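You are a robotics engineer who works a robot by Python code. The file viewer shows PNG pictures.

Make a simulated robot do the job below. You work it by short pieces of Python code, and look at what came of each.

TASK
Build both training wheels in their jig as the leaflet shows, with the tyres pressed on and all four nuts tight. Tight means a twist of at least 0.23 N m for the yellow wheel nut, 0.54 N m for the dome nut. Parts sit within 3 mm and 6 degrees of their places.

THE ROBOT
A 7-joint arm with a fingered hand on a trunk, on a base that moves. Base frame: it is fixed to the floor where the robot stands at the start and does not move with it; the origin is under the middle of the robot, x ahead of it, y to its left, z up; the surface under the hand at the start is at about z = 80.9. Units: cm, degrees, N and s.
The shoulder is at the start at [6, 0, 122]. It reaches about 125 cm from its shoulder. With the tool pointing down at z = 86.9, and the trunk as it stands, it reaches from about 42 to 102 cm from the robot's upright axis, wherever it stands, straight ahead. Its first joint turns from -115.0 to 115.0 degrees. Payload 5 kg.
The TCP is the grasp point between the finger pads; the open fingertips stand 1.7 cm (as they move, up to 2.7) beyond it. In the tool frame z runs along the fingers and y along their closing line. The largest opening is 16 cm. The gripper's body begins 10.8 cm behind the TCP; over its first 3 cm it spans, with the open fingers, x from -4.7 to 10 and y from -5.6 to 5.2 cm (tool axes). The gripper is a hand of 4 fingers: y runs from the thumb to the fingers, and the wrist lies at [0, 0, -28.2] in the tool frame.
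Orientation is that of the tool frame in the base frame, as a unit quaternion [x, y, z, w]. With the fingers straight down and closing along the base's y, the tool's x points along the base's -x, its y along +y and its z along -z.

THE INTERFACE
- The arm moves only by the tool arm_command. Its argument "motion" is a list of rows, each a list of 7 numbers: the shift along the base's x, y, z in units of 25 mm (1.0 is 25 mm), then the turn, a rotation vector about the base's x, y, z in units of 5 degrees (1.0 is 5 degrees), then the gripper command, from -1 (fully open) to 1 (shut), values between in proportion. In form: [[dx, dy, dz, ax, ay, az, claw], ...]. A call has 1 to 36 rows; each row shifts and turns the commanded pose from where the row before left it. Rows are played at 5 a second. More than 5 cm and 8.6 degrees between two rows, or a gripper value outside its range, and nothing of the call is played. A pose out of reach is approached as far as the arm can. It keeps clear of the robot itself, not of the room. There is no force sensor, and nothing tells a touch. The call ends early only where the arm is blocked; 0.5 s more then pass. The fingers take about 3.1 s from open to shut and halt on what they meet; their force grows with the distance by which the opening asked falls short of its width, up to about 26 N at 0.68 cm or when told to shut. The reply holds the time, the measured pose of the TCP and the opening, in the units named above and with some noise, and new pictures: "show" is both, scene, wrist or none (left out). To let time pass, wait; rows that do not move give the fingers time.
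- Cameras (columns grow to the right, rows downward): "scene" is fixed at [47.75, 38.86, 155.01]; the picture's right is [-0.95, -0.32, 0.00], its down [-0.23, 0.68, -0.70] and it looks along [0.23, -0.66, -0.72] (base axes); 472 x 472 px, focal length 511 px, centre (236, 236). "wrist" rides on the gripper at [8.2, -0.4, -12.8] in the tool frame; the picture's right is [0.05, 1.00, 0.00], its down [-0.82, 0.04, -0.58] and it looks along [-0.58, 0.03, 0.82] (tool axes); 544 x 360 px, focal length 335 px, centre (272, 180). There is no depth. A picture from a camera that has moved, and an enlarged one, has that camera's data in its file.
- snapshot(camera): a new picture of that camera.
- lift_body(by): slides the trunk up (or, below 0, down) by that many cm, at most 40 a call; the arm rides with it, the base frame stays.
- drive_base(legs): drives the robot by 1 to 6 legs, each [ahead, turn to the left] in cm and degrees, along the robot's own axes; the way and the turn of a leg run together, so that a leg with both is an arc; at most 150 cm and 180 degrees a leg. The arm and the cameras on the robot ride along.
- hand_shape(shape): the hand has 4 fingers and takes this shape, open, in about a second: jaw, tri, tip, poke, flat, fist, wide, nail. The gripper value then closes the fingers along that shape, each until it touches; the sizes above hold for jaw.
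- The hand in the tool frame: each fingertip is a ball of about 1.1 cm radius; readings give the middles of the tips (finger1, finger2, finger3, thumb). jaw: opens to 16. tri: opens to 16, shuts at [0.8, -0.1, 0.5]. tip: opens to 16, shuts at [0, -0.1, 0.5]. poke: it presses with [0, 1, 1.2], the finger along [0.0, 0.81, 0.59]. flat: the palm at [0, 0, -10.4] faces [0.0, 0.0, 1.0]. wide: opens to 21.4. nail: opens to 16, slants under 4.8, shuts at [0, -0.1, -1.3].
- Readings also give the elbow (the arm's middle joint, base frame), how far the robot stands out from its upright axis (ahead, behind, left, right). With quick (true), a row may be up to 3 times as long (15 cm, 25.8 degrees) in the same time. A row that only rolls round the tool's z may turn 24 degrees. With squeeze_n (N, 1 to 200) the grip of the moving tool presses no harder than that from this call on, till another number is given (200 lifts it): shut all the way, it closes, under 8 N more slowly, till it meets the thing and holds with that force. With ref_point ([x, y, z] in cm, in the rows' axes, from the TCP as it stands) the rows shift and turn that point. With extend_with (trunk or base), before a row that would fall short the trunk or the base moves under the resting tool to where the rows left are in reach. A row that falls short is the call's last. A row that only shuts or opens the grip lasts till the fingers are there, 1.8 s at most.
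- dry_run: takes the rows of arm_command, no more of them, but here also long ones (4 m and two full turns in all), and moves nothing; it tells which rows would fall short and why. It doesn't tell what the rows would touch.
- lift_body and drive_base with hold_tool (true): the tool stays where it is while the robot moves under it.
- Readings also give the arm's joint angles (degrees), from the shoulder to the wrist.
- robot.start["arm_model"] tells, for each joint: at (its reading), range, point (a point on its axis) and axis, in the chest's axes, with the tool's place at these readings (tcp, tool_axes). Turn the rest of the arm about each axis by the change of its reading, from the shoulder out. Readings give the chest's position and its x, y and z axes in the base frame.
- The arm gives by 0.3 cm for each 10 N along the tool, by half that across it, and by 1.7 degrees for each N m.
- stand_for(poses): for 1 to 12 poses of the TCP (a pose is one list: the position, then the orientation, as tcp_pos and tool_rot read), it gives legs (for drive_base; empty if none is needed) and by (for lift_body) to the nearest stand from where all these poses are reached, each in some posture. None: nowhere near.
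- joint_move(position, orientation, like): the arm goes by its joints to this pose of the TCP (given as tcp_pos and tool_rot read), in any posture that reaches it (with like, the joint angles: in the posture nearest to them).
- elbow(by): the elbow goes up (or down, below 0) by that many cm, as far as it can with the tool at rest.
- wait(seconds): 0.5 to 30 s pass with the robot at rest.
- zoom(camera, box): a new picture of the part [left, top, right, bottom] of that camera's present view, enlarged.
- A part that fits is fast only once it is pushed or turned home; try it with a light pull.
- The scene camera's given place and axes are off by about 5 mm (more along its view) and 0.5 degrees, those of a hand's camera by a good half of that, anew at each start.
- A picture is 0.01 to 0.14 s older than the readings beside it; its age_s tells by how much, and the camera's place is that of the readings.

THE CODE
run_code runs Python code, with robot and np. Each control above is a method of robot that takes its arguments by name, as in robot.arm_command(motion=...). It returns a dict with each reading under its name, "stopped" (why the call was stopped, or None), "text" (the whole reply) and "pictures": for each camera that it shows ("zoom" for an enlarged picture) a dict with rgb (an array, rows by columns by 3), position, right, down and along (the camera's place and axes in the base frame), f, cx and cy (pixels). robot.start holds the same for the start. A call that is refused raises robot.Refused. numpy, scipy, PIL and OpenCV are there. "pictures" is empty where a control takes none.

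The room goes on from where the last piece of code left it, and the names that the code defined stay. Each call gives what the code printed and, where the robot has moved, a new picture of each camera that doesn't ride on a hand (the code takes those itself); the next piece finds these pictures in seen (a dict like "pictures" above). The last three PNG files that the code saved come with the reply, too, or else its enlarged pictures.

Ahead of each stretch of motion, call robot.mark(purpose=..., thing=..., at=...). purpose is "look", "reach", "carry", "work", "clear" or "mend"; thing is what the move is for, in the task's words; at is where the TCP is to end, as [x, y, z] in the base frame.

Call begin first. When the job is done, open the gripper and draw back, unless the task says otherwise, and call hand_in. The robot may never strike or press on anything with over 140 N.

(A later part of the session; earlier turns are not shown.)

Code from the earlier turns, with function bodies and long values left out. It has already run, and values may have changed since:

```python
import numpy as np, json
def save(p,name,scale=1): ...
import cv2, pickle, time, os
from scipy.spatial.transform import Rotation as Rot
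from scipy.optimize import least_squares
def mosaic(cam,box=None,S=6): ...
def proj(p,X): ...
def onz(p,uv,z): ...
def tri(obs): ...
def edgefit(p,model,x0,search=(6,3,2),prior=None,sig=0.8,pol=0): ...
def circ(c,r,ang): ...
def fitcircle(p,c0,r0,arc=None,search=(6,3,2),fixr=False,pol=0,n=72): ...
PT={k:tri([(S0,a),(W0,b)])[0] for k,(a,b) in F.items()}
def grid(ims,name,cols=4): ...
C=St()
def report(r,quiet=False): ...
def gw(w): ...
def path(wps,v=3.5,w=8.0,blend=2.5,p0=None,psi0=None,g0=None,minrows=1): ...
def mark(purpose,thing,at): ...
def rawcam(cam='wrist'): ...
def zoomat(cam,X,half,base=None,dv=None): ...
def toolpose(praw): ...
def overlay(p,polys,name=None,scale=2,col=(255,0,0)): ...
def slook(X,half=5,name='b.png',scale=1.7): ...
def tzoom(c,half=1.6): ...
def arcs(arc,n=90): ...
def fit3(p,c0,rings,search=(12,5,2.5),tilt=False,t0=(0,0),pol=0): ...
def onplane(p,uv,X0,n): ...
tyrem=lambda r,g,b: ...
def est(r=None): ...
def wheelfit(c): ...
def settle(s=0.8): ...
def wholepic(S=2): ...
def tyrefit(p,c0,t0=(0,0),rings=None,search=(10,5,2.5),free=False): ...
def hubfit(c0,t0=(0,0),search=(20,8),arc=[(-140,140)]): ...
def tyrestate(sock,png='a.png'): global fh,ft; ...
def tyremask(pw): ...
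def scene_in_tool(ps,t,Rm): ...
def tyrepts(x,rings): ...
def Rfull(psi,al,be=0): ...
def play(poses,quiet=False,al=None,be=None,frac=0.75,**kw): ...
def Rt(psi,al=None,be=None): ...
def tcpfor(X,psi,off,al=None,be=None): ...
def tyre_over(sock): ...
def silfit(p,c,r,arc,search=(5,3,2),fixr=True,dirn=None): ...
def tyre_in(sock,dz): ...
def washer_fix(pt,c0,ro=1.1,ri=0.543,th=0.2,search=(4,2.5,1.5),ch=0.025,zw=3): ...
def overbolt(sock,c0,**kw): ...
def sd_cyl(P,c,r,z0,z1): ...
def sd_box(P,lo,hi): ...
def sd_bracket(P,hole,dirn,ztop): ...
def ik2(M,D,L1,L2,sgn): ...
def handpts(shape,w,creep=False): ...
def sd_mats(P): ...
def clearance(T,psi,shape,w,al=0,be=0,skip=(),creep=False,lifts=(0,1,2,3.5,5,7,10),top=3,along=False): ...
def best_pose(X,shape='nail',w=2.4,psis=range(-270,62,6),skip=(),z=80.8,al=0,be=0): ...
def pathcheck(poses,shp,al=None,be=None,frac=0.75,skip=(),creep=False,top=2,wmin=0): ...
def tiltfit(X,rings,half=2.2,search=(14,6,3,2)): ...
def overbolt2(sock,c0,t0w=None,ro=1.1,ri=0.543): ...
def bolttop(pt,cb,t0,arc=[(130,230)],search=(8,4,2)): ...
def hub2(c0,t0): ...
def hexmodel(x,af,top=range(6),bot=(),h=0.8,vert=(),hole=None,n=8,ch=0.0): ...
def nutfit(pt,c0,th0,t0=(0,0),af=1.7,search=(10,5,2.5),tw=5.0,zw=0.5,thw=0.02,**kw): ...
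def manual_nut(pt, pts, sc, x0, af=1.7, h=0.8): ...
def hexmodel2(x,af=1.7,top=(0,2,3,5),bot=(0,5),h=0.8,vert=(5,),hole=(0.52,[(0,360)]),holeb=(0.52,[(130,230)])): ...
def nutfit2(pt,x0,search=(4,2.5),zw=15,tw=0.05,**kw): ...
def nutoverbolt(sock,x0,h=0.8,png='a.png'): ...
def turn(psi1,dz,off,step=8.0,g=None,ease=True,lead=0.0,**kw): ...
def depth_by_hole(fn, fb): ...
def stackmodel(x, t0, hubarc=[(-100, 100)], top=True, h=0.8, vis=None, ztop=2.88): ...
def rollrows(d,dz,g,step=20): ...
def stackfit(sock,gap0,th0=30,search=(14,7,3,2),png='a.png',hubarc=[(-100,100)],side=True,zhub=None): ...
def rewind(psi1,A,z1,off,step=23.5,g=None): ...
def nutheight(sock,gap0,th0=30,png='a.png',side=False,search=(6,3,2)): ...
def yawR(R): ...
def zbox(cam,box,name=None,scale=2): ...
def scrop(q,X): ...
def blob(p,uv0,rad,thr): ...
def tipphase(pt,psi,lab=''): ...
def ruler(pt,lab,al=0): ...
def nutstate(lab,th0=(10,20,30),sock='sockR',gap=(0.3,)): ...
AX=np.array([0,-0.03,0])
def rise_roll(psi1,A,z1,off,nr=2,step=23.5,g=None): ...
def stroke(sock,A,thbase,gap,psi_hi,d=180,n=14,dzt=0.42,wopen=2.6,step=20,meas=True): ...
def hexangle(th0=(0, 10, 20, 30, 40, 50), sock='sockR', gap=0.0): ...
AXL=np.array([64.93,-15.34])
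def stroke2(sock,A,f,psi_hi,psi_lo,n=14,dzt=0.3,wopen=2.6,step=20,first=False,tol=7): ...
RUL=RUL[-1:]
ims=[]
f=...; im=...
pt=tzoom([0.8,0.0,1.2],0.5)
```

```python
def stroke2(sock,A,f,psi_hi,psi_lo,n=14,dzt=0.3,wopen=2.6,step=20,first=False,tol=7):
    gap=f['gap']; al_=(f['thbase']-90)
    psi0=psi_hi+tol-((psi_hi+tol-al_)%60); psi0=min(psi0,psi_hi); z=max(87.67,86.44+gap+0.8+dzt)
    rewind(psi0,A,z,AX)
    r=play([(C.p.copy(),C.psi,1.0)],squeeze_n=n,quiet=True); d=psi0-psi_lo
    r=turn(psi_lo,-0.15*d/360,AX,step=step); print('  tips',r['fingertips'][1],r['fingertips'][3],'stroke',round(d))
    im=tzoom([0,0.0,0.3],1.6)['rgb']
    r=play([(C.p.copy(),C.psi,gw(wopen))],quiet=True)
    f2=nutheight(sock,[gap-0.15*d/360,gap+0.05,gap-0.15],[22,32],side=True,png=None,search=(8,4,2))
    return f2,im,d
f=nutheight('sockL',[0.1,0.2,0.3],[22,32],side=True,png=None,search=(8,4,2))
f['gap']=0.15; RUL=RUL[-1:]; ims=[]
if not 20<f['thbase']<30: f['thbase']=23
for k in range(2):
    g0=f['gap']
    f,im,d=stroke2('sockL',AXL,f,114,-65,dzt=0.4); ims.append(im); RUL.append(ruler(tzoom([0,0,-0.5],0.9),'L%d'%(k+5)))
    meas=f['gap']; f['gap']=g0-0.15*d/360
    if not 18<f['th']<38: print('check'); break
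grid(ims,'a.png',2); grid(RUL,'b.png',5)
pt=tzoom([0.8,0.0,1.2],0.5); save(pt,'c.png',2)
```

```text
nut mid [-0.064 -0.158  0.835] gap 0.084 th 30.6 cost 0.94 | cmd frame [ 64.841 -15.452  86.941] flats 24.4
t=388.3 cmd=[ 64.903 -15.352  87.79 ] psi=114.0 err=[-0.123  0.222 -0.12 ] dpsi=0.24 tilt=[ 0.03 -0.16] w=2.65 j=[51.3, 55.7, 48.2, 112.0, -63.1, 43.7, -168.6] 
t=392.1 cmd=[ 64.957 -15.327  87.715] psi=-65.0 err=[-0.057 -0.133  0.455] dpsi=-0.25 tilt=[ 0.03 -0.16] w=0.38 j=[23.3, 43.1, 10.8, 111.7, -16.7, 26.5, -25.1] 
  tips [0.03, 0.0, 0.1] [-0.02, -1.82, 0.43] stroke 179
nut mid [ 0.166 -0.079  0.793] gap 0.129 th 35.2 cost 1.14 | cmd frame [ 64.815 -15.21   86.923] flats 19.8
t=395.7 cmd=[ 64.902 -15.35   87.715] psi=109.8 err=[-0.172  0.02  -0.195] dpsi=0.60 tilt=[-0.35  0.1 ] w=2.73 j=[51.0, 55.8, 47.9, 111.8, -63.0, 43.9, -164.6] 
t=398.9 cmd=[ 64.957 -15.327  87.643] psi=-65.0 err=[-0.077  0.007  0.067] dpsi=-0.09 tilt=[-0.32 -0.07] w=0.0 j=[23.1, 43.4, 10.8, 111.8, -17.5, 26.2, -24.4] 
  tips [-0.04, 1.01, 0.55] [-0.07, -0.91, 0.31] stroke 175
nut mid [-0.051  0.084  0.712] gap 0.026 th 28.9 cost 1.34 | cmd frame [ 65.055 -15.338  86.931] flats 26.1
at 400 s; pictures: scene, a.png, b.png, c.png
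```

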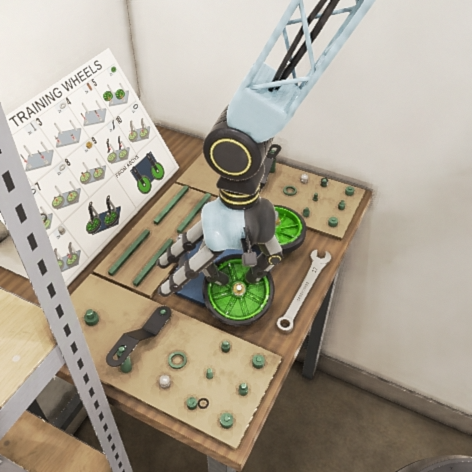

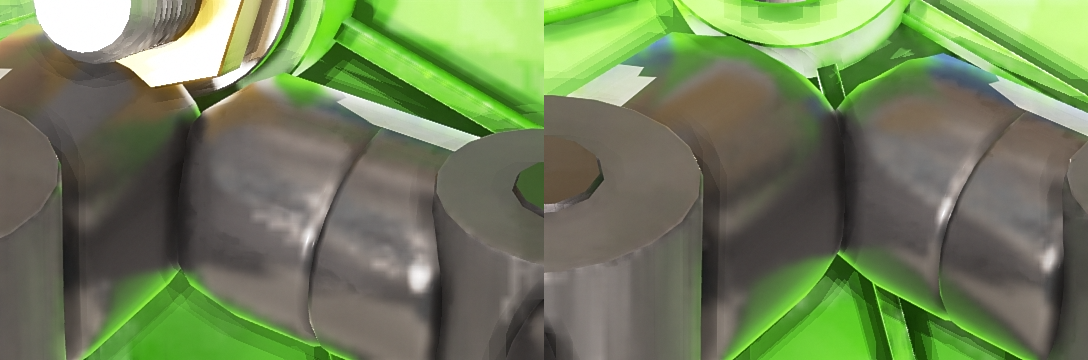

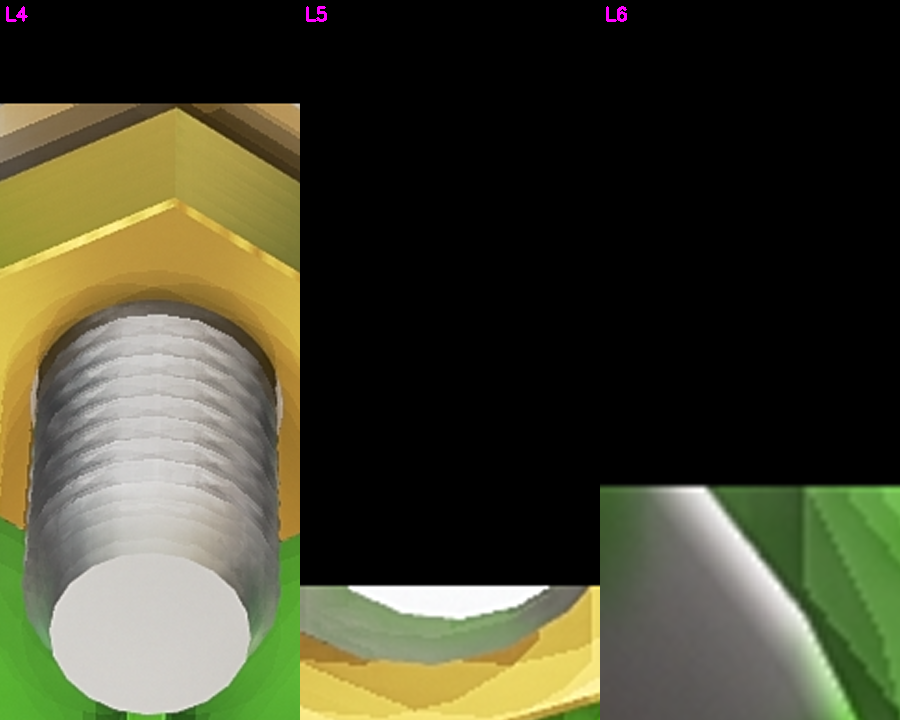

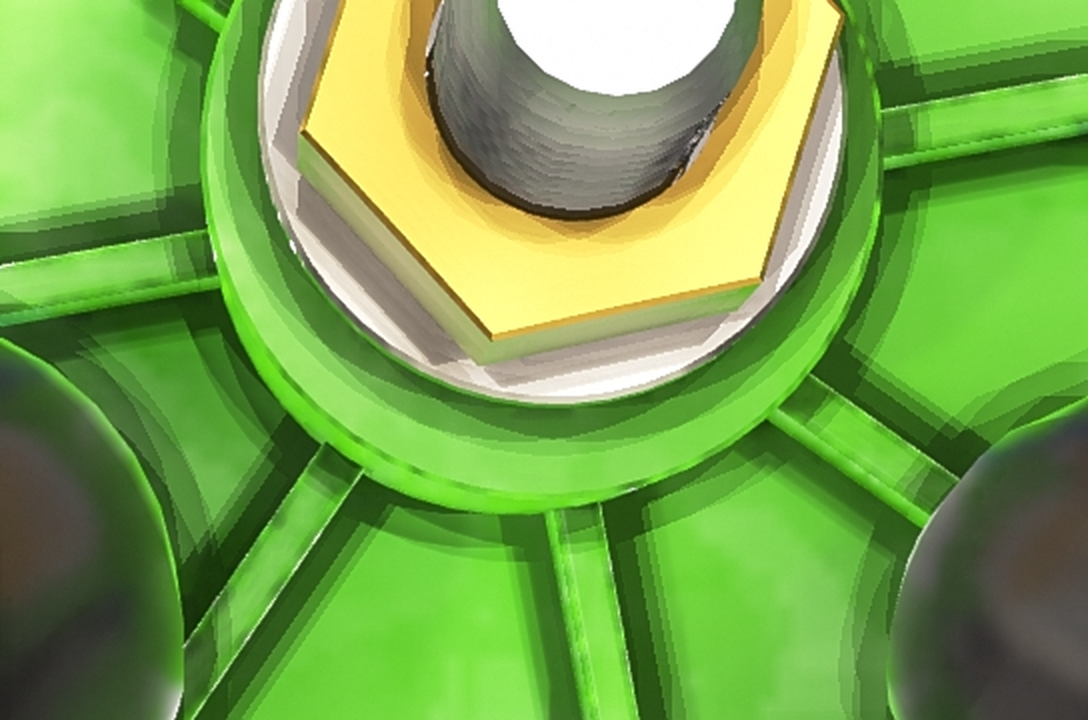

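```python
ps=slook(PT['sockL']+[0,1,2],9,'a.png',2)
pw=zoomat('wrist',PT['sockL']+[0,1,2.5],40); save(pw,'b.png',2)
print(C.last['fingertips'])
```

```text
[[2.89, 12.33, -1.26], [0.05, 2.41, 0.61], [-3.01, 12.57, -1.5], [-0.03, -2.6, 0.42]]
at 400 s; pictures: a.png, b.png
```

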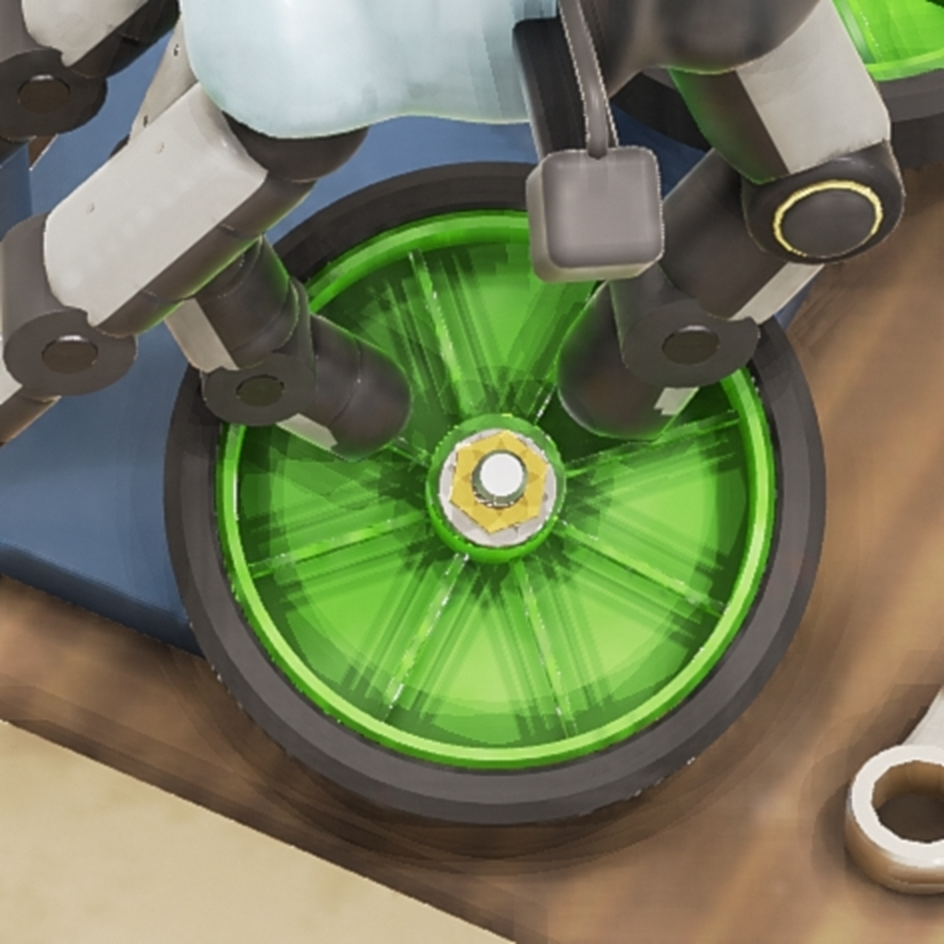

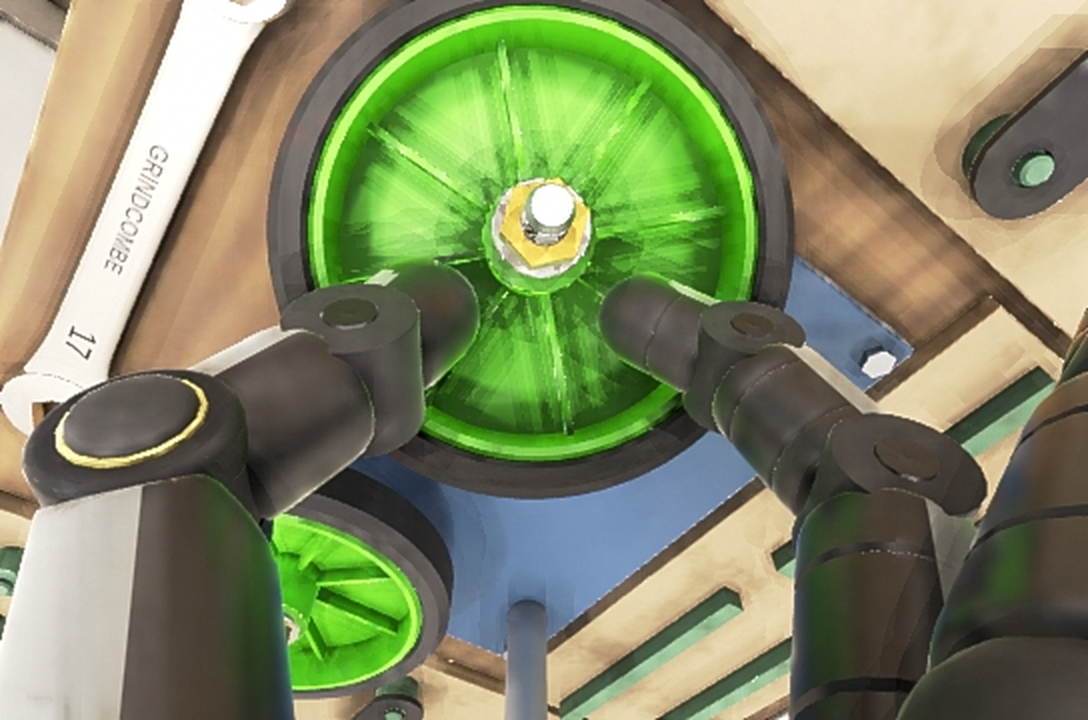

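```python
def axisR(x): # tilt vector (deg) about base x,y
    return Rot.from_rotvec(np.radians([x[0],x[1],0])).as_matrix()
def wheelpts(x,rings):
    Rm=axisR(x[3:5]); A=np.vstack([circ([0,0,-dz],r,arcs(a)) for r,dz,a in rings]); B=np.vstack([circ([0,0,-dz],r,arcs(a)+.01) for r,dz,a in rings])
    return A@Rm.T+x[:3],B@Rm.T+x[:3]
ps6=zoomat('scene',PT['sockL']+[-1.2,3.4,4.7],2); pw6=zoomat('wrist',PT['sockL']+[-1.2,3.4,4.7],1.8)
def brightc(p,k=25):
    im=p['rgb']; m=cv2.blur(im.min(2).astype(float),(k,k)); uv=np.array(np.unravel_index(m.argmax(),m.shape)[::-1],float)
    lab_=cv2.connectedComponents((im.min(2)>0.93*m.max()).astype(np.uint8))[1]; mm=lab_==lab_[int(uv[1]),int(uv[0])]; yy,xx=np.nonzero(mm); return np.array([xx.mean()+.5,yy.mean()+.5])
us=proj(ps6,onz(ps,np.array([501,474])/2,88))[0]; uw=proj(pw6,onz(pw,np.array([552,205])/2,88))[0]
X,e=tri([(ps,np.array([501,474])/2),(pw,np.array([552,205])/2)]); print('tip',X,e)
Hc,e=tri([(ps,np.array([496,489])/2),(pw,np.array([538,241])/2)]); print('hub',Hc,e)
overlay(ps6,[X[None]],'a.png',1.6); overlay(pw6,[X[None]],'b.png',1.6)
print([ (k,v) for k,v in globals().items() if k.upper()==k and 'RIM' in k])
```

```text
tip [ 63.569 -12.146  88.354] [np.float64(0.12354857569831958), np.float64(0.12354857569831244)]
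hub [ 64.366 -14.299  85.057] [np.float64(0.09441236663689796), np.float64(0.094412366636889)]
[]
at 400 s; pictures: a.png, b.png
```

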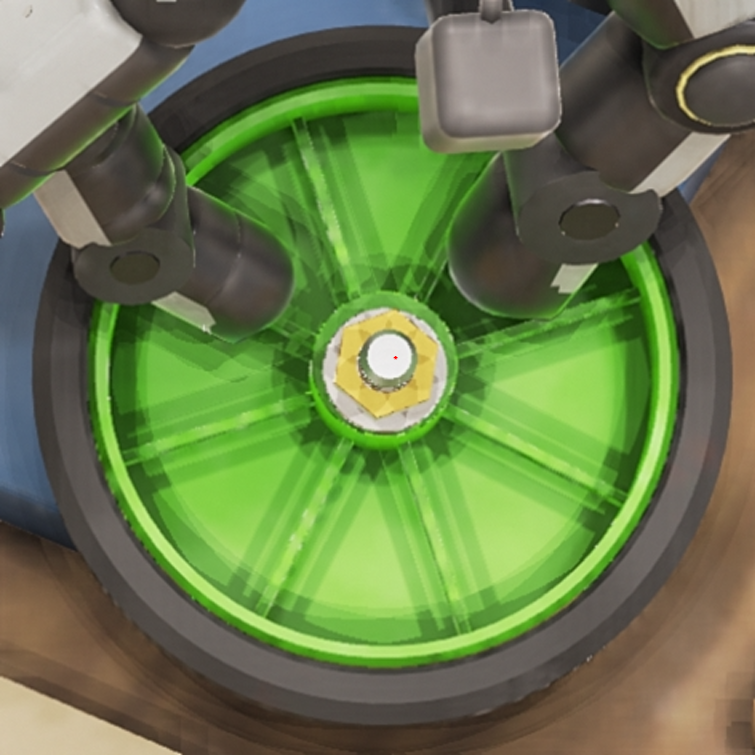

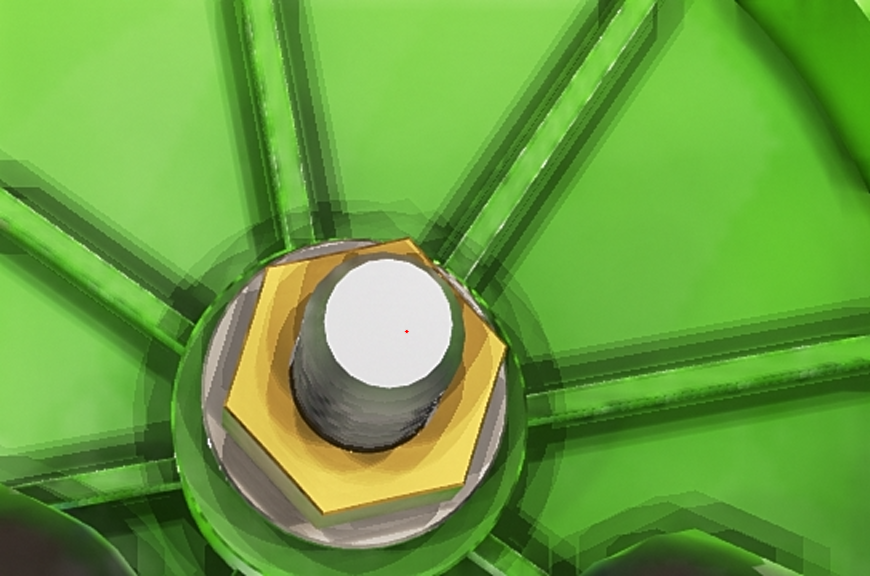

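```python
pR=zoomat('scene',PT['sockR']+[0,0,2.7],7.5)
for r0 in (5.25,):
    fR=fitcircle(pR,np.r_[PT['sockR'][:2],85.8],r0,arc=[(-20,50),(130,330)],search=(5,3,2)); print('R rim',fR['c'],fR['r'],fR['rms'])
PW=mosaic('wrist',S=2)
def wheelfit(p,x0,rings,search=(14,7,3,2),pr=(.5,.5,.5,.02,.02)):
    x,rms,e=edgefit(p,lambda x:wheelpts(x,rings),x0,search,prior=lambda x:(x-np.array(x0))*pr)
    ax=axisR(x[3:5])[:,2]; print('tip',x[:3],'axis',ax,'tilt',np.degrees(np.arccos(ax[2])).round(1),'rms',round(rms,2)); return x,ax
RIM=fR['r']
# coarse: from picked points
def res(x):
    Rm=axisR(x[3:5]); o=list(proj(pw,x[:3])[0]-np.array([552,205])/2)+list(proj(pw,x[:3]-Rm[:,2]*2.88)[0]-np.array([538,241])/2)
    for uv in ([306,235],[760,225],[535,4],[540,461],[370,75],[700,70]):
        q=onplane(pw,np.array(uv)/2,x[:3]-Rm[:,2]*3.22,Rm[:,2]); o.append((np.linalg.norm(q-(x[:3]-Rm[:,2]*3.22))-RIM)*20)
    return np.array(o)
o=least_squares(res,[63.5,-12,88,-35,-13]); print(o.x,np.abs(o.fun).max())
rings=[(RIM,3.22,[(0,360)]),(0.38,0,[(0,360)]),(1.302,2.88,[(180,360)])]
xw,axw=wheelfit(PW,o.x,rings,search=(6,3,2))
overlay(PW,[wheelpts(xw,rings)[0]],'a.png',1); overlay(ps,[wheelpts(xw,rings)[0]],'b.png',2)
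for d in (6.0,6.64): print('axis point',d,xw[:3]-axw*d-PT['sockL'])
```

```text
R rim [ 62.684 -31.108  85.8  ] 5.308580317358227 0.0789302948555407
[ 63.401 -12.13   88.575 -31.626 -12.507] 3.8321580610590047
tip [ 63.373 -12.086  88.414] axis [-0.203  0.539  0.817] tilt 35.2 rms 0.4
axis point 6.0 [-0.355  0.112  0.47 ]
axis point 6.64 [-0.226 -0.233 -0.053]
at 400 s; pictures: a.png, b.png
```

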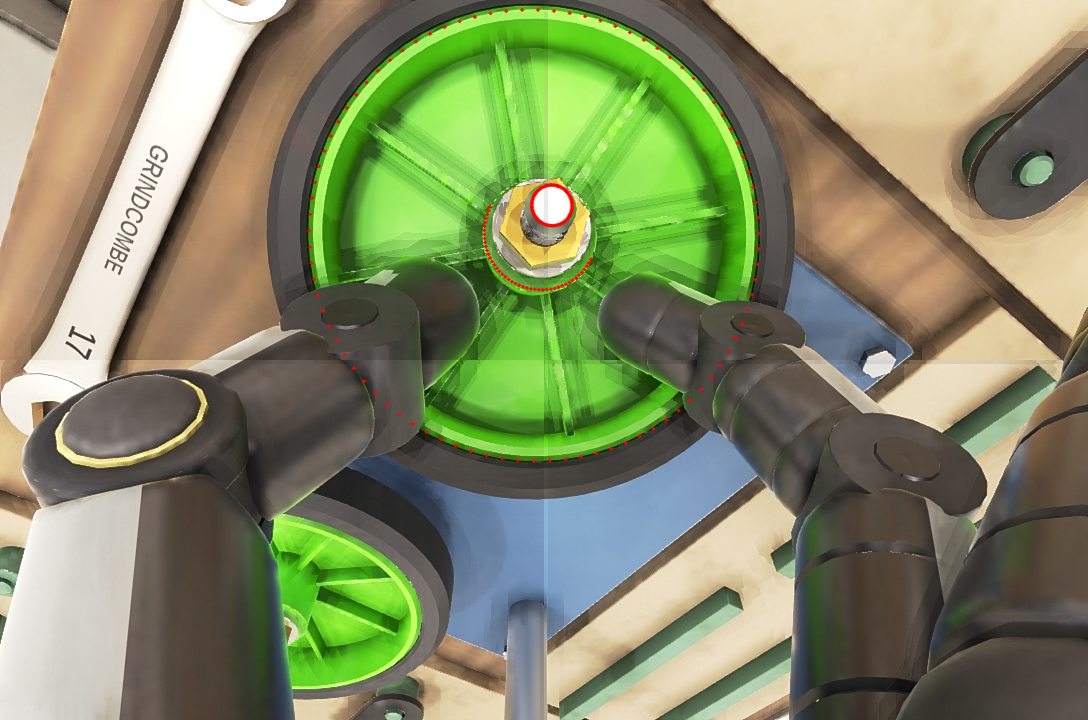

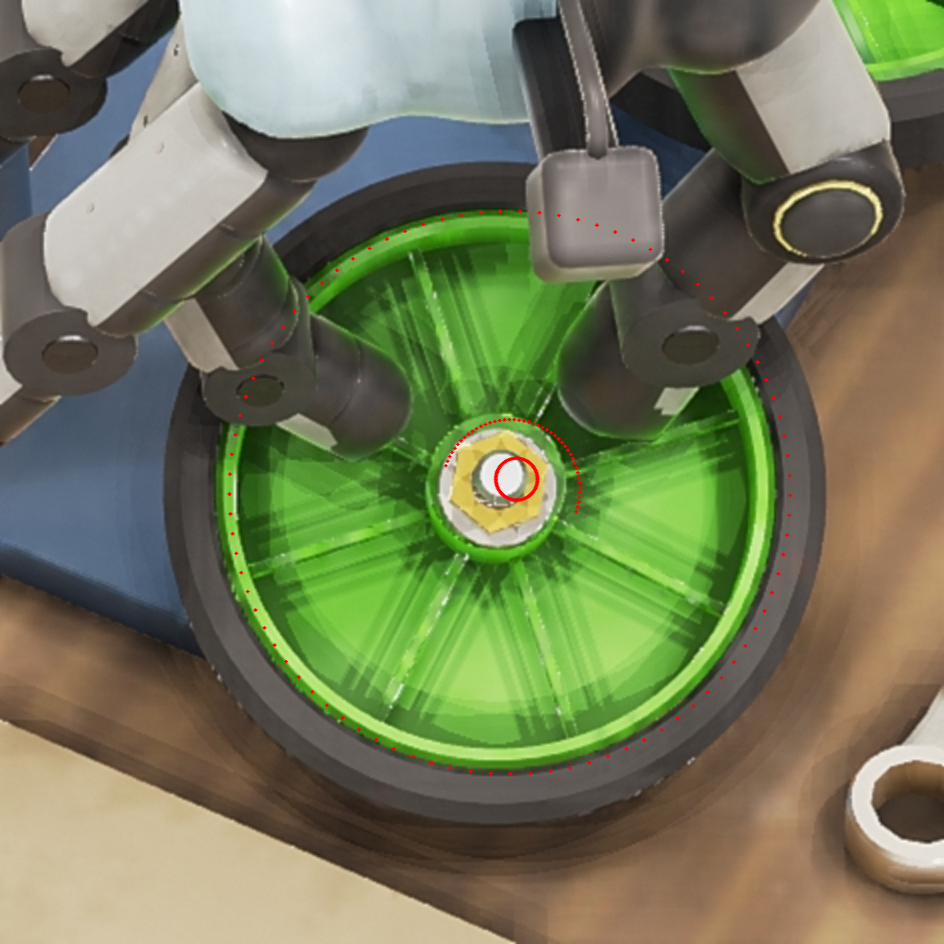

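```python
base=rawcam(); tp,R=toolpose(base); print('cam-based tcp err',tp-C.p)
tipT=R.T@(xw[:3]-tp); axT=R.T@axw; print(tipT,axT)
# nut pose in the tool frame
pt=tzoom(tipT-1.7*axT,1.6)
sw=Rot.align_vectors([-axT],[[0,0,1]])[0].as_rotvec(degrees=True); print('swing',sw)
best=None
for th in range(0,60,10):
    x0=np.r_[tipT-1.6*axT,th,sw[:2]]
    x,rms,e=edgefit(pt,lambda x:hexmodel(x,1.7,top=range(6),ch=0.015),x0,(10,5,2.5),prior=lambda x:(x-x0)*[.3,.3,3,.01,3,3])
    c=np.mean(np.linalg.norm(proj(pt,hexmodel(x,1.7,top=range(6),ch=0.015)[0])-e,axis=1))
    if best is None or c<best[0]: best=(c,x)
xn=best[1]; print(best[0],xn,'top below tip',(tipT-xn[:3])@axT)
overlay(pt,[hexmodel(xn,1.7,top=range(6))[0]],'a.png',1.8)
Rc=Rt(C.psi); Rn=Rc@Rot.from_rotvec(np.radians([xn[4],xn[5],0])).as_matrix()
nutmid=C.p+Rc@(tipT-2.05*axT); axc=Rc@axT; print('nut mid cmd',nutmid,axc)
def decomp(Rm,psi0):
    o=least_squares(lambda v:(Rfull(*v)*Rot.from_matrix(Rm).inv()).as_rotvec(),[psi0,0,-30]); return o.x
for k in (-1,0,1):
    dth=(xn[3]-30+30)%60-30+60*k
    Rg=Rn@Rot.from_rotvec(np.radians([0,0,dth])).as_matrix(); v=decomp(Rg,C.psi-dth); T=nutmid-Rg@np.array([0,-0.06,0.55])
    print(round(dth,1),v.round(1),T,clearance(T,v[0],'tip',2.7,v[1],v[2],skip=('wheelL','yL','yR'),lifts=(0,),creep=True,top=3))
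```

```text
cam-based tcp err [-0.22   0.23  -0.094]
[ 3.304  0.053 -0.868] [ 0.574  0.047 -0.818]
swing [  2.876 -35.014   0.   ]
0.37828296626315844 [  2.22    0.02    0.699  45.813   2.849 -34.962] top below tip 1.9050926003756923
nut mid cmd [ 64.018 -13.416  86.834] [-0.2    0.54   0.818]
-44.2 [-20.8  26.4 -23.1] [ 63.933 -13.072  87.258] [(-0.34, 'pgL1', 'creep'), (-0.06, 'mat', 'idle'), (1.24, 'slpL', 'idle')]
15.8 [-80.8  -6.8 -34.4] [ 63.967 -13.108  87.291] [(1.8, 'posts', 'creep'), (2.73, 'socks', 'thumb'), (3.29, 'brL', 'creep')]
75.8 [-140.8  -33.2  -11.3] [ 63.943 -13.157  87.317] [(2.0, 'posts', 'creep'), (2.28, 'socks', 'thumb'), (3.04, 'plate', 'thumb')]
at 400 s; pictures: a.png
```

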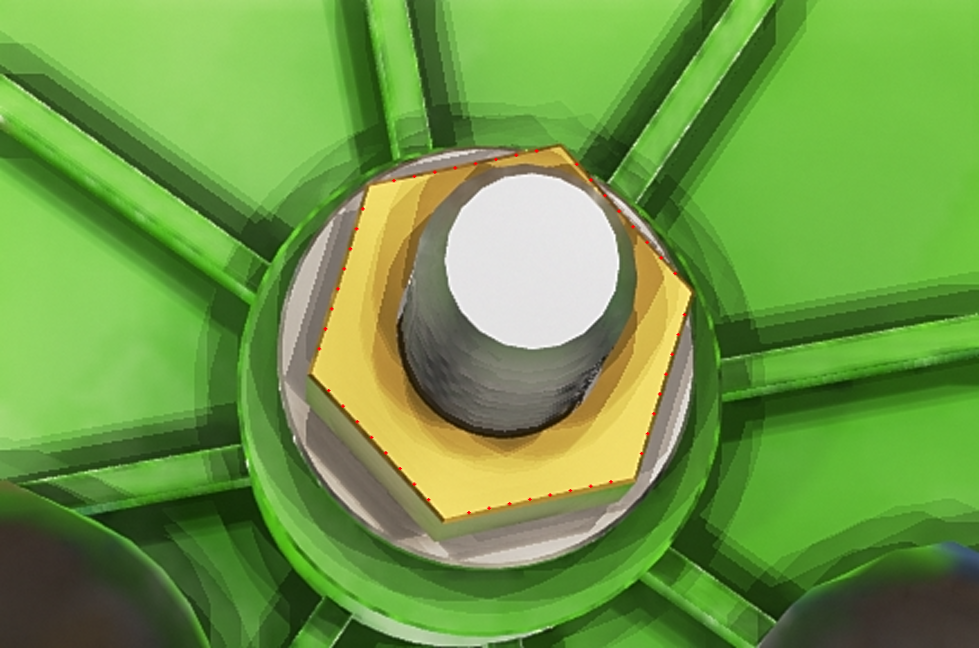

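```python
tipc=C.p+Rc@tipT
def sd_tipped(P,tip,ax):
    d=(tip-P)@ax; rr=np.linalg.norm(P-(tip-d[:,None]*ax),axis=1)
    def ring(r0,r1,d0,d1): return np.hypot(np.maximum(np.maximum(r0-rr,rr-r1),0),np.maximum(np.maximum(d0-d,d-d1),0))
    return dict(shank=ring(0,.5,0,6),nut=ring(0,.98,1.65,2.5),hub=ring(0,1.3,2.6,6),rim=ring(4.9,6.3,3.22,5.5),ribs=ring(0,5,3.9,5.5))
def tipclear(T,psi,al,be,w,tip,ax):
    H,nm=handpts('tip',w); P=H[:,:3]@Rt(psi,al,be).T+T
    return sorted((round(float((v-H[:,3]).min()),2),k) for k,v in sd_tipped(P,tip,ax).items())[:3]
al,be=2.9,-35.0; GOFF=np.array([0,-0.08,0.45])
Tg=tipc-0.95*axc-Rt(C.psi,al,be)@GOFF; print(Tg)
P1=path([(C.p+[0,0,0.9]+0.3*(Tg-C.p),C.psi,C.g),(Tg,C.psi,C.g)],v=0.55,blend=0.5)
for k,(q,a,g) in enumerate(P1):
    t=min(1,(k+1)/len(P1)); print(np.round(q,2),tipclear(q,a,al*t,be*t,2.6,tipc,axc),clearance(q,a,'tip',2.6,al*t,be*t,skip=('wheelL','yL','yR'),lifts=(0,),top=1))
rows=[]; p,ct=C.p.copy(),Rfull(C.psi,0,0)
for k,(q,a,g) in enumerate(P1):
    t=(k+1)/len(P1); Rn_=Rfull(a,al*t,be*t); rows.append([*((q-p)/2.5),*(np.degrees((Rn_*ct.inv()).as_rotvec())/5),g]); p,ct=q,Rn_
print(robot.dry_run(motion=[[float(v) for v in r_] for r_ in rows])['text'][:300])
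```

```text
[ 63.782 -12.547  88.098]
[ 64.88 -15.15  87.86] [(-0.12, 'ribs'), (0.1, 'rim'), (0.64, 'hub')] [(1.73, 'posts', 'idle')]
[ 64.75 -14.83  88.26] [(0.4, 'ribs'), (0.58, 'rim'), (0.67, 'hub')] [(2.47, 'posts', 'idle')]
[ 64.58 -14.45  88.55] [(0.75, 'hub'), (0.88, 'nut'), (0.89, 'ribs')] [(3.16, 'posts', 'idle')]
[ 64.38 -13.97  88.52] [(0.67, 'nut'), (0.69, 'hub'), (1.14, 'shank')] [(3.65, 'socks', 'mid')]
[ 64.19 -13.5   88.38] [(0.49, 'nut'), (0.65, 'hub'), (0.94, 'shank')] [(3.58, 'socks', 'mid')]
[ 63.99 -13.04  88.24] [(0.41, 'nut'), (0.7, 'hub'), (0.8, 'shank')] [(3.56, 'socks', 'mid')]
[ 63.85 -12.71  88.15] [(0.42, 'nut'), (0.76, 'shank'), (0.77, 'hub')] [(3.56, 'socks', 'mid')]
[ 63.78 -12.55  88.1 ] [(0.45, 'nut'), (0.75, 'shank'), (0.81, 'hub')] [(3.57, 'socks', 'mid')]
every row is in reach
fingertips at the last pose, as now bent (base frame): [[73.5, -4.4, 86.7], [65.9, -11.7, 87.3], [75.8, -8.6, 90.3], [61.3, -13.6, 87.8]]
at 400 s; pictures: scene
```

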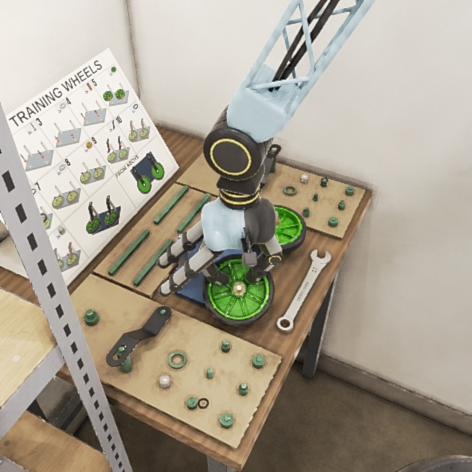

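```python
mark('mend','left wheel tipped in its socket',Tg)
r=play(P1,al=al,be=be,frac=1.0); print(r['fingertips'],r['elbow'])
PWt=wholepic(2)
def wheelpts_t(x,rings):  # tool frame: axis points along -z
    Rm=axisR(x[3:5]); A=np.vstack([circ([0,0,dz],r,arcs(a)) for r,dz,a in rings]); B=np.vstack([circ([0,0,dz],r,arcs(a)+.01) for r,dz,a in rings])
    return A@Rm.T+x[:3],B@Rm.T+x[:3]
def wheeltool(p,x0,search=(12,6,3,2),png='a.png',rimarc=[(-95,95),(160,200)]):
    x0=np.array(x0,float); rings=[(RIM,3.22,rimarc),(0.38,0,[(0,360)])]
    x,rms,e=edgefit(p,lambda x:wheelpts_t(x,rings),x0,search,prior=lambda x:(x-x0)*[.5,.5,.5,.02,.02])
    print('tip in tool',x[:3],'tilt',x[3:],'rms',round(rms,2))
    if png: overlay(p,[wheelpts_t(x,rings)[0]],png,1)
    return x
xt=wheeltool(PWt,[0,-0.08,-0.5,0,0])
slook(PT['sockL']+[0,1,2],9,'b.png',1.6)
```

```text
t=402.5 cmd=[ 63.782 -12.547  88.098] psi=-65.0 err=[-0.072  0.257 -0.108] dpsi=-0.08 tilt=[-30.78 -11.24] w=2.61 j=[-32.7, 50.7, -34.8, 123.3, -57.7, 9.6, 42.4] 
[[2.98, 12.27, -1.29], [0.05, 2.41, 0.61], [-3.01, 12.57, -1.5], [-0.03, -2.6, 0.42]] [41.74, 19.92, 150.98]
tip in tool [-0.649 -0.088  0.016] tilt [-0.213  1.883] rms 0.63
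at 402 s; pictures: scene, a.png, b.png
```

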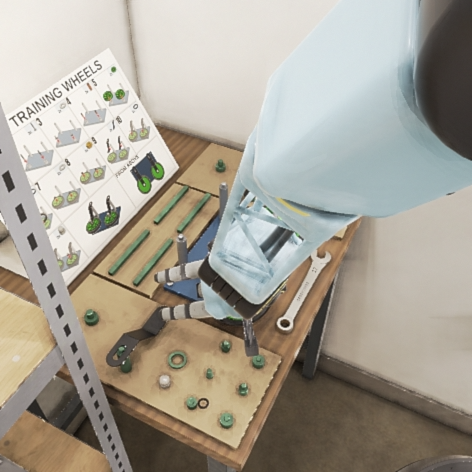

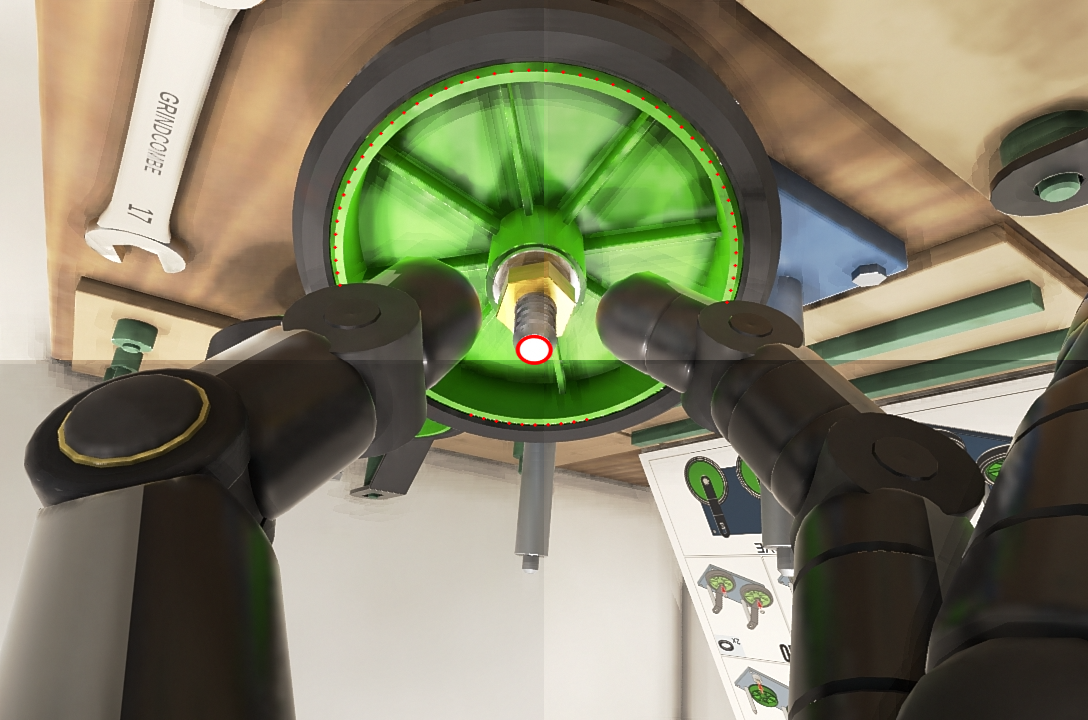

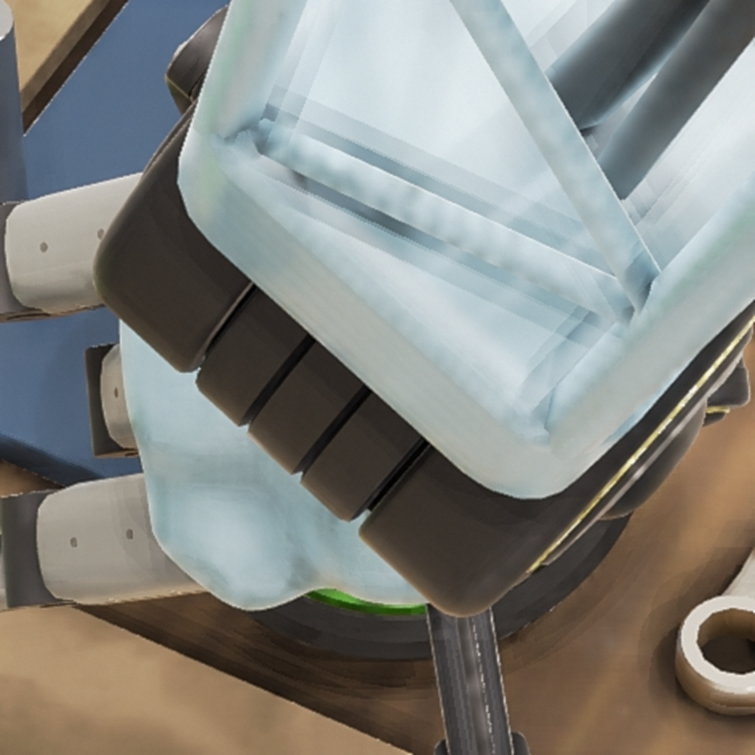

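```python
def greenpic(p):
    im=p['rgb'].astype(float); gm=np.clip((im[...,1]-np.maximum(im[...,0],im[...,2]))/25,0,1); wh=np.clip((im.min(2)-150)/60,0,1)
    q=dict(p); q['rgb']=np.stack([gm*255,gm*255,wh*255],-1).astype(np.uint8); return q
c=onz(PWt,np.array([534,349]),-0.45)
xt=wheeltool(greenpic(PWt),np.r_[c,0,0],png=None)
rings=[(RIM,3.22,[(-95,95),(160,200)]),(0.38,0,[(0,360)]),(1.302,2.88,[(-90,90)])]
overlay(PWt,[wheelpts_t(xt,rings)[0]],'a.png',1)
```

```text
tip in tool [-0.374 -0.091 -0.348] tilt [0.068 1.785] rms 0.44
at 402 s; pictures: a.png
```

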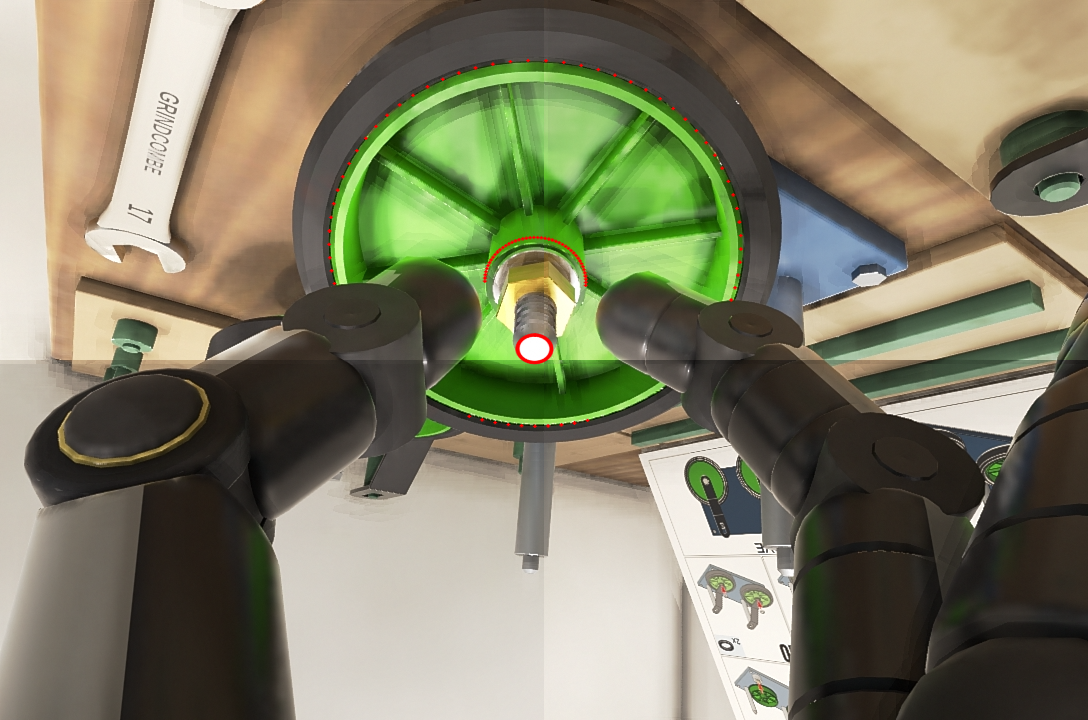

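```python
pt=tzoom([-0.25,-0.1,1.0],1.9)
fh=fit3(pt,[-0.35,-0.09,2.45],[(1.302,0,[(-100,100)])],search=(12,6,3,2),t0=(0,0)); print('hub',fh['c'],fh['rms'])
ft=fit3(pt,[-0.3,-0.09,-0.45],[(0.38,0,[(0,360)])],search=(12,6,3,2),t0=(0,0)); print('tip',ft['c'],ft['rms'])
fn=nutfit(pt,[-0.3,-0.09,1.25],45.8,(0,0),search=(14,7,3),zw=2,top=(0,1,4,5),bot=(0,5))
overlay(pt,[circ(fh['c'],1.302,arcs([(-100,100)])),circ(ft['c'],.38,arcs([(0,360)])),hexmodel(fn['x'],1.7,top=range(6),bot=(0,5))[0]],'a.png',2)
```

```text
hub [-0.353 -0.087  2.27 ] 0.15993234806785808
tip [-0.23  -0.094 -0.558] 0.0058955895568999165
nut [-0.416 -0.076  1.378 45.828 -0.008  0.113] rms 0.2
at 402 s; pictures: a.png
```

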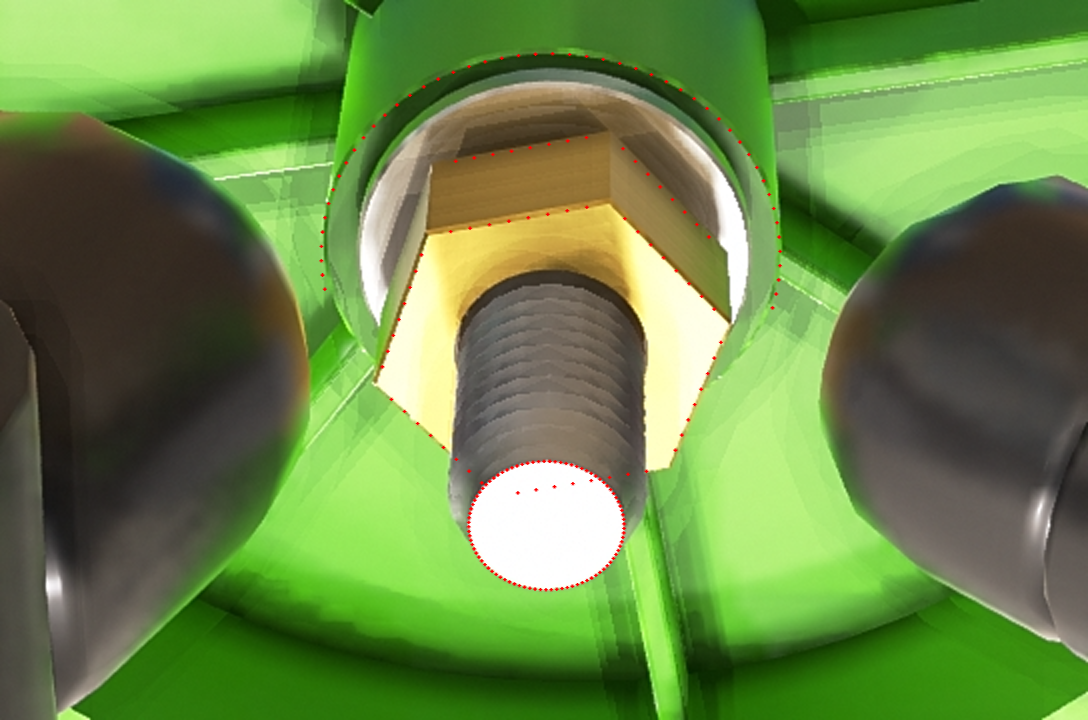

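```python
def sphere_sil(p,c,r,angs):
    d=np.array(c)-p['position']; D=np.linalg.norm(d); d/=D; e1=p['right']-d*(p['right']@d); e1/=np.linalg.norm(e1); e2=np.cross(d,e1)
    rr=r*np.sqrt(1-(r/D)**2); cc=np.array(c)-d*r*r/D
    return cc+rr*(np.cos(angs)[:,None]*e1+np.sin(angs)[:,None]*e2)
pt2=tzoom([0,-0.1,0.5],2.6); polys=[]
for c0,r0,arc in (([0,-2.6,0.42],1.2,[(-75,25)]),([0.03,2.41,0.61],1.08,[(155,255)])):
    m=lambda x:(sphere_sil(pt2,[x[0],x[1],c0[2]],x[2],arcs(arc)),sphere_sil(pt2,[x[0],x[1],c0[2]],x[2],arcs(arc)+.01))
    x,rms,e=edgefit(pt2,m,[c0[0],c0[1],r0],(12,6,3)); print(x,rms); polys.append(m(x)[0])
overlay(pt2,polys,'a.png',2)
```

```text
[-0.102 -2.655  1.31 ] 0.4294688772984074
[-0.074  2.366  1.034] 0.24172729718603425
at 402 s; pictures: a.png
```

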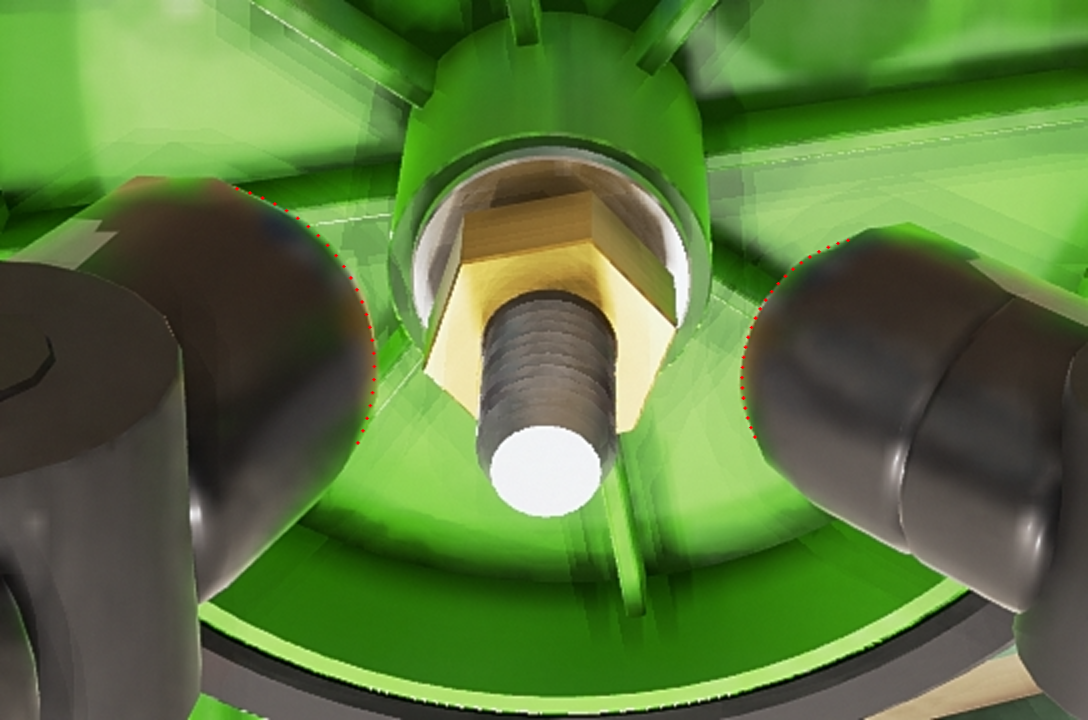

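```python
T=C.p+Rt(C.psi)@np.array([-0.19,-0.0,0.0])
r=play([(T,C.psi,C.g),(T,C.psi,C.g)])
pt=tzoom([-0.1,-0.1,1.0],1.9); ft=fit3(pt,[-0.06,-0.09,-0.56],[(0.38,0,[(0,360)])],search=(14,6,3,2),t0=(0,0)); print('tip',ft['c'],'at z=-0.56:',onz(pt,ft['uv'],-0.56))
tx=onz(pt,ft['uv'],-0.56)[0]-0.03
if abs(tx+0.09)<0.1:
    r=play([(T,C.psi,1.0)]*2,squeeze_n=10); print(r['fingertips'])
pt=tzoom([-0.1,-0.1,1.0],1.9); save(pt,'a.png',2)
```

```text
t=403.0 cmd=[ 63.85  -12.687  88.207] psi=-65.0 err=[-0.27   0.207 -0.147] dpsi=-0.08 tilt=[-30.95 -11.35] w=2.61 j=[-32.7, 50.7, -34.9, 123.3, -57.8, 9.7, 42.4] 
tip [-0.05  -0.091 -0.536] at z=-0.56: [-0.034 -0.091 -0.56 ]
t=404.7 cmd=[ 63.85  -12.687  88.207] psi=-65.0 err=[-0.14   0.267 -0.147] dpsi=-0.08 tilt=[-30.95 -11.35] w=1.01 j=[-32.7, 50.6, -34.9, 123.3, -57.8, 9.7, 42.3] 
[[3.01, 11.65, -0.79], [0.04, 1.31, 0.57], [-2.98, 11.09, -0.52], [-0.07, -1.65, 0.39]]
at 405 s; pictures: scene, a.png
```

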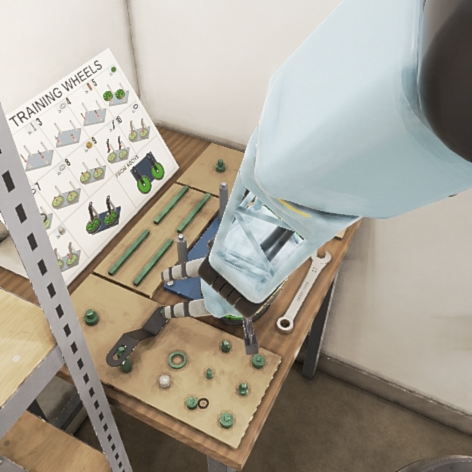

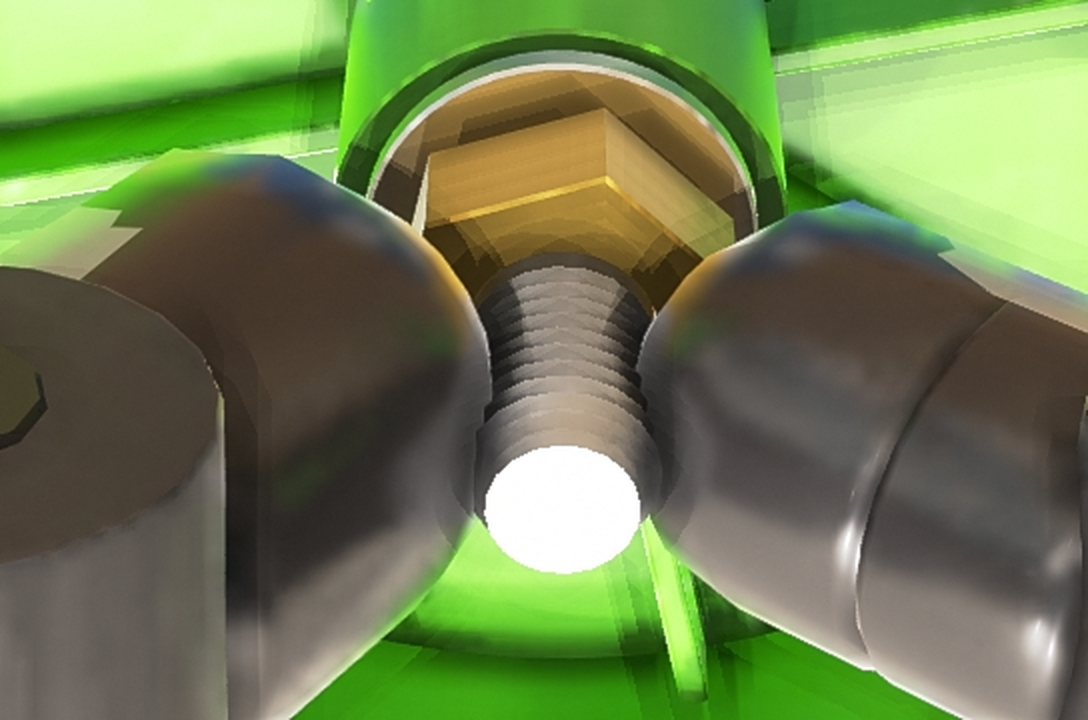

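```python
TIPOFF=np.array([0.02,-0.03,-0.56]); HB=TIPOFF+[0,0,6.64]
Hb0=C.p+Rt(C.psi)@HB; HbF=np.r_[64.95,-15.36,82.36]; print(Hb0,Hb0-HbF)
al0,be0=C.al,C.be; dhat=np.array([-0.347,0.938,0])
def rightpose(th,lift):
    s=th/35; a,b=al0*s,be0*s
    H=HbF+(Hb0-HbF)*np.array([s,s,0])-0.08*dhat*4*s*(1-s); H[2]=HbF[2]+0.85*np.sin(np.radians(th))+lift
    return H-Rt(C.psi,a,b)@HB,a,b
def playgen(poses,**kw):
    # poses: (p,psi,al,be,g)
    rows=[]; p,Rp=C.p.copy(),Rfull(C.psi,C.al,C.be)
    for q,a,al_,be_,g in poses:
        Rn_=Rfull(a,al_,be_); rv=np.degrees((Rn_*Rp.inv()).as_rotvec())/5; rv[np.abs(rv)<1e-9]=0
        rows.append([*map(float,(np.array(q)-p)/2.5),*map(float,rv),float(g)]); p,Rp=np.array(q,float),Rn_
    r=robot.arm_command(motion=rows,**kw); C.p,C.psi,C.al,C.be,C.g=p,a,al_,be_,g; report(r)
    if r['stopped']: print(r['text']); raise RuntimeError('stopped')
    return r
l0=Hb0[2]-HbF[2]-0.85*np.sin(np.radians(35)); print('lift now',l0)
seq=[(33,max(l0,0.15)+.05),(30,0.32),(26,0.35),(22,0.35),(19,0.35)]
r=playgen([(*rightpose(t,l)[:1],C.psi,*rightpose(t,l)[1:],1.0) for t,l in seq]); print(r['fingertips'])
PWt=wholepic(2); xt=wheeltool(greenpic(PWt),[-0.05,-0.05,-0.45,0,1.5],png=None); overlay(PWt,[wheelpts_t(xt,rings)[0]],'a.png',1)
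```

```text
[ 65.027 -15.966  83.224] [ 0.077 -0.606  0.864]
lift now 0.3764381562490016
t=406.2 cmd=[ 64.367 -13.905  88.739] psi=-65.0 err=[-0.127  0.305  0.031] dpsi=0.10 tilt=[-17.71  -6.81] w=0.75 j=[-3.4, 40.8, -10.2, 120.1, -44.2, 15.6, 13.3] 
[[2.96, 10.47, 0.01], [0.02, 1.18, 0.46], [-2.98, 10.4, -0.11], [-0.07, -1.52, 0.28]]
tip in tool [ 0.084  0.055 -0.447] tilt [ 2.443 -1.48 ] rms 0.25
at 406 s; pictures: scene, a.png
```

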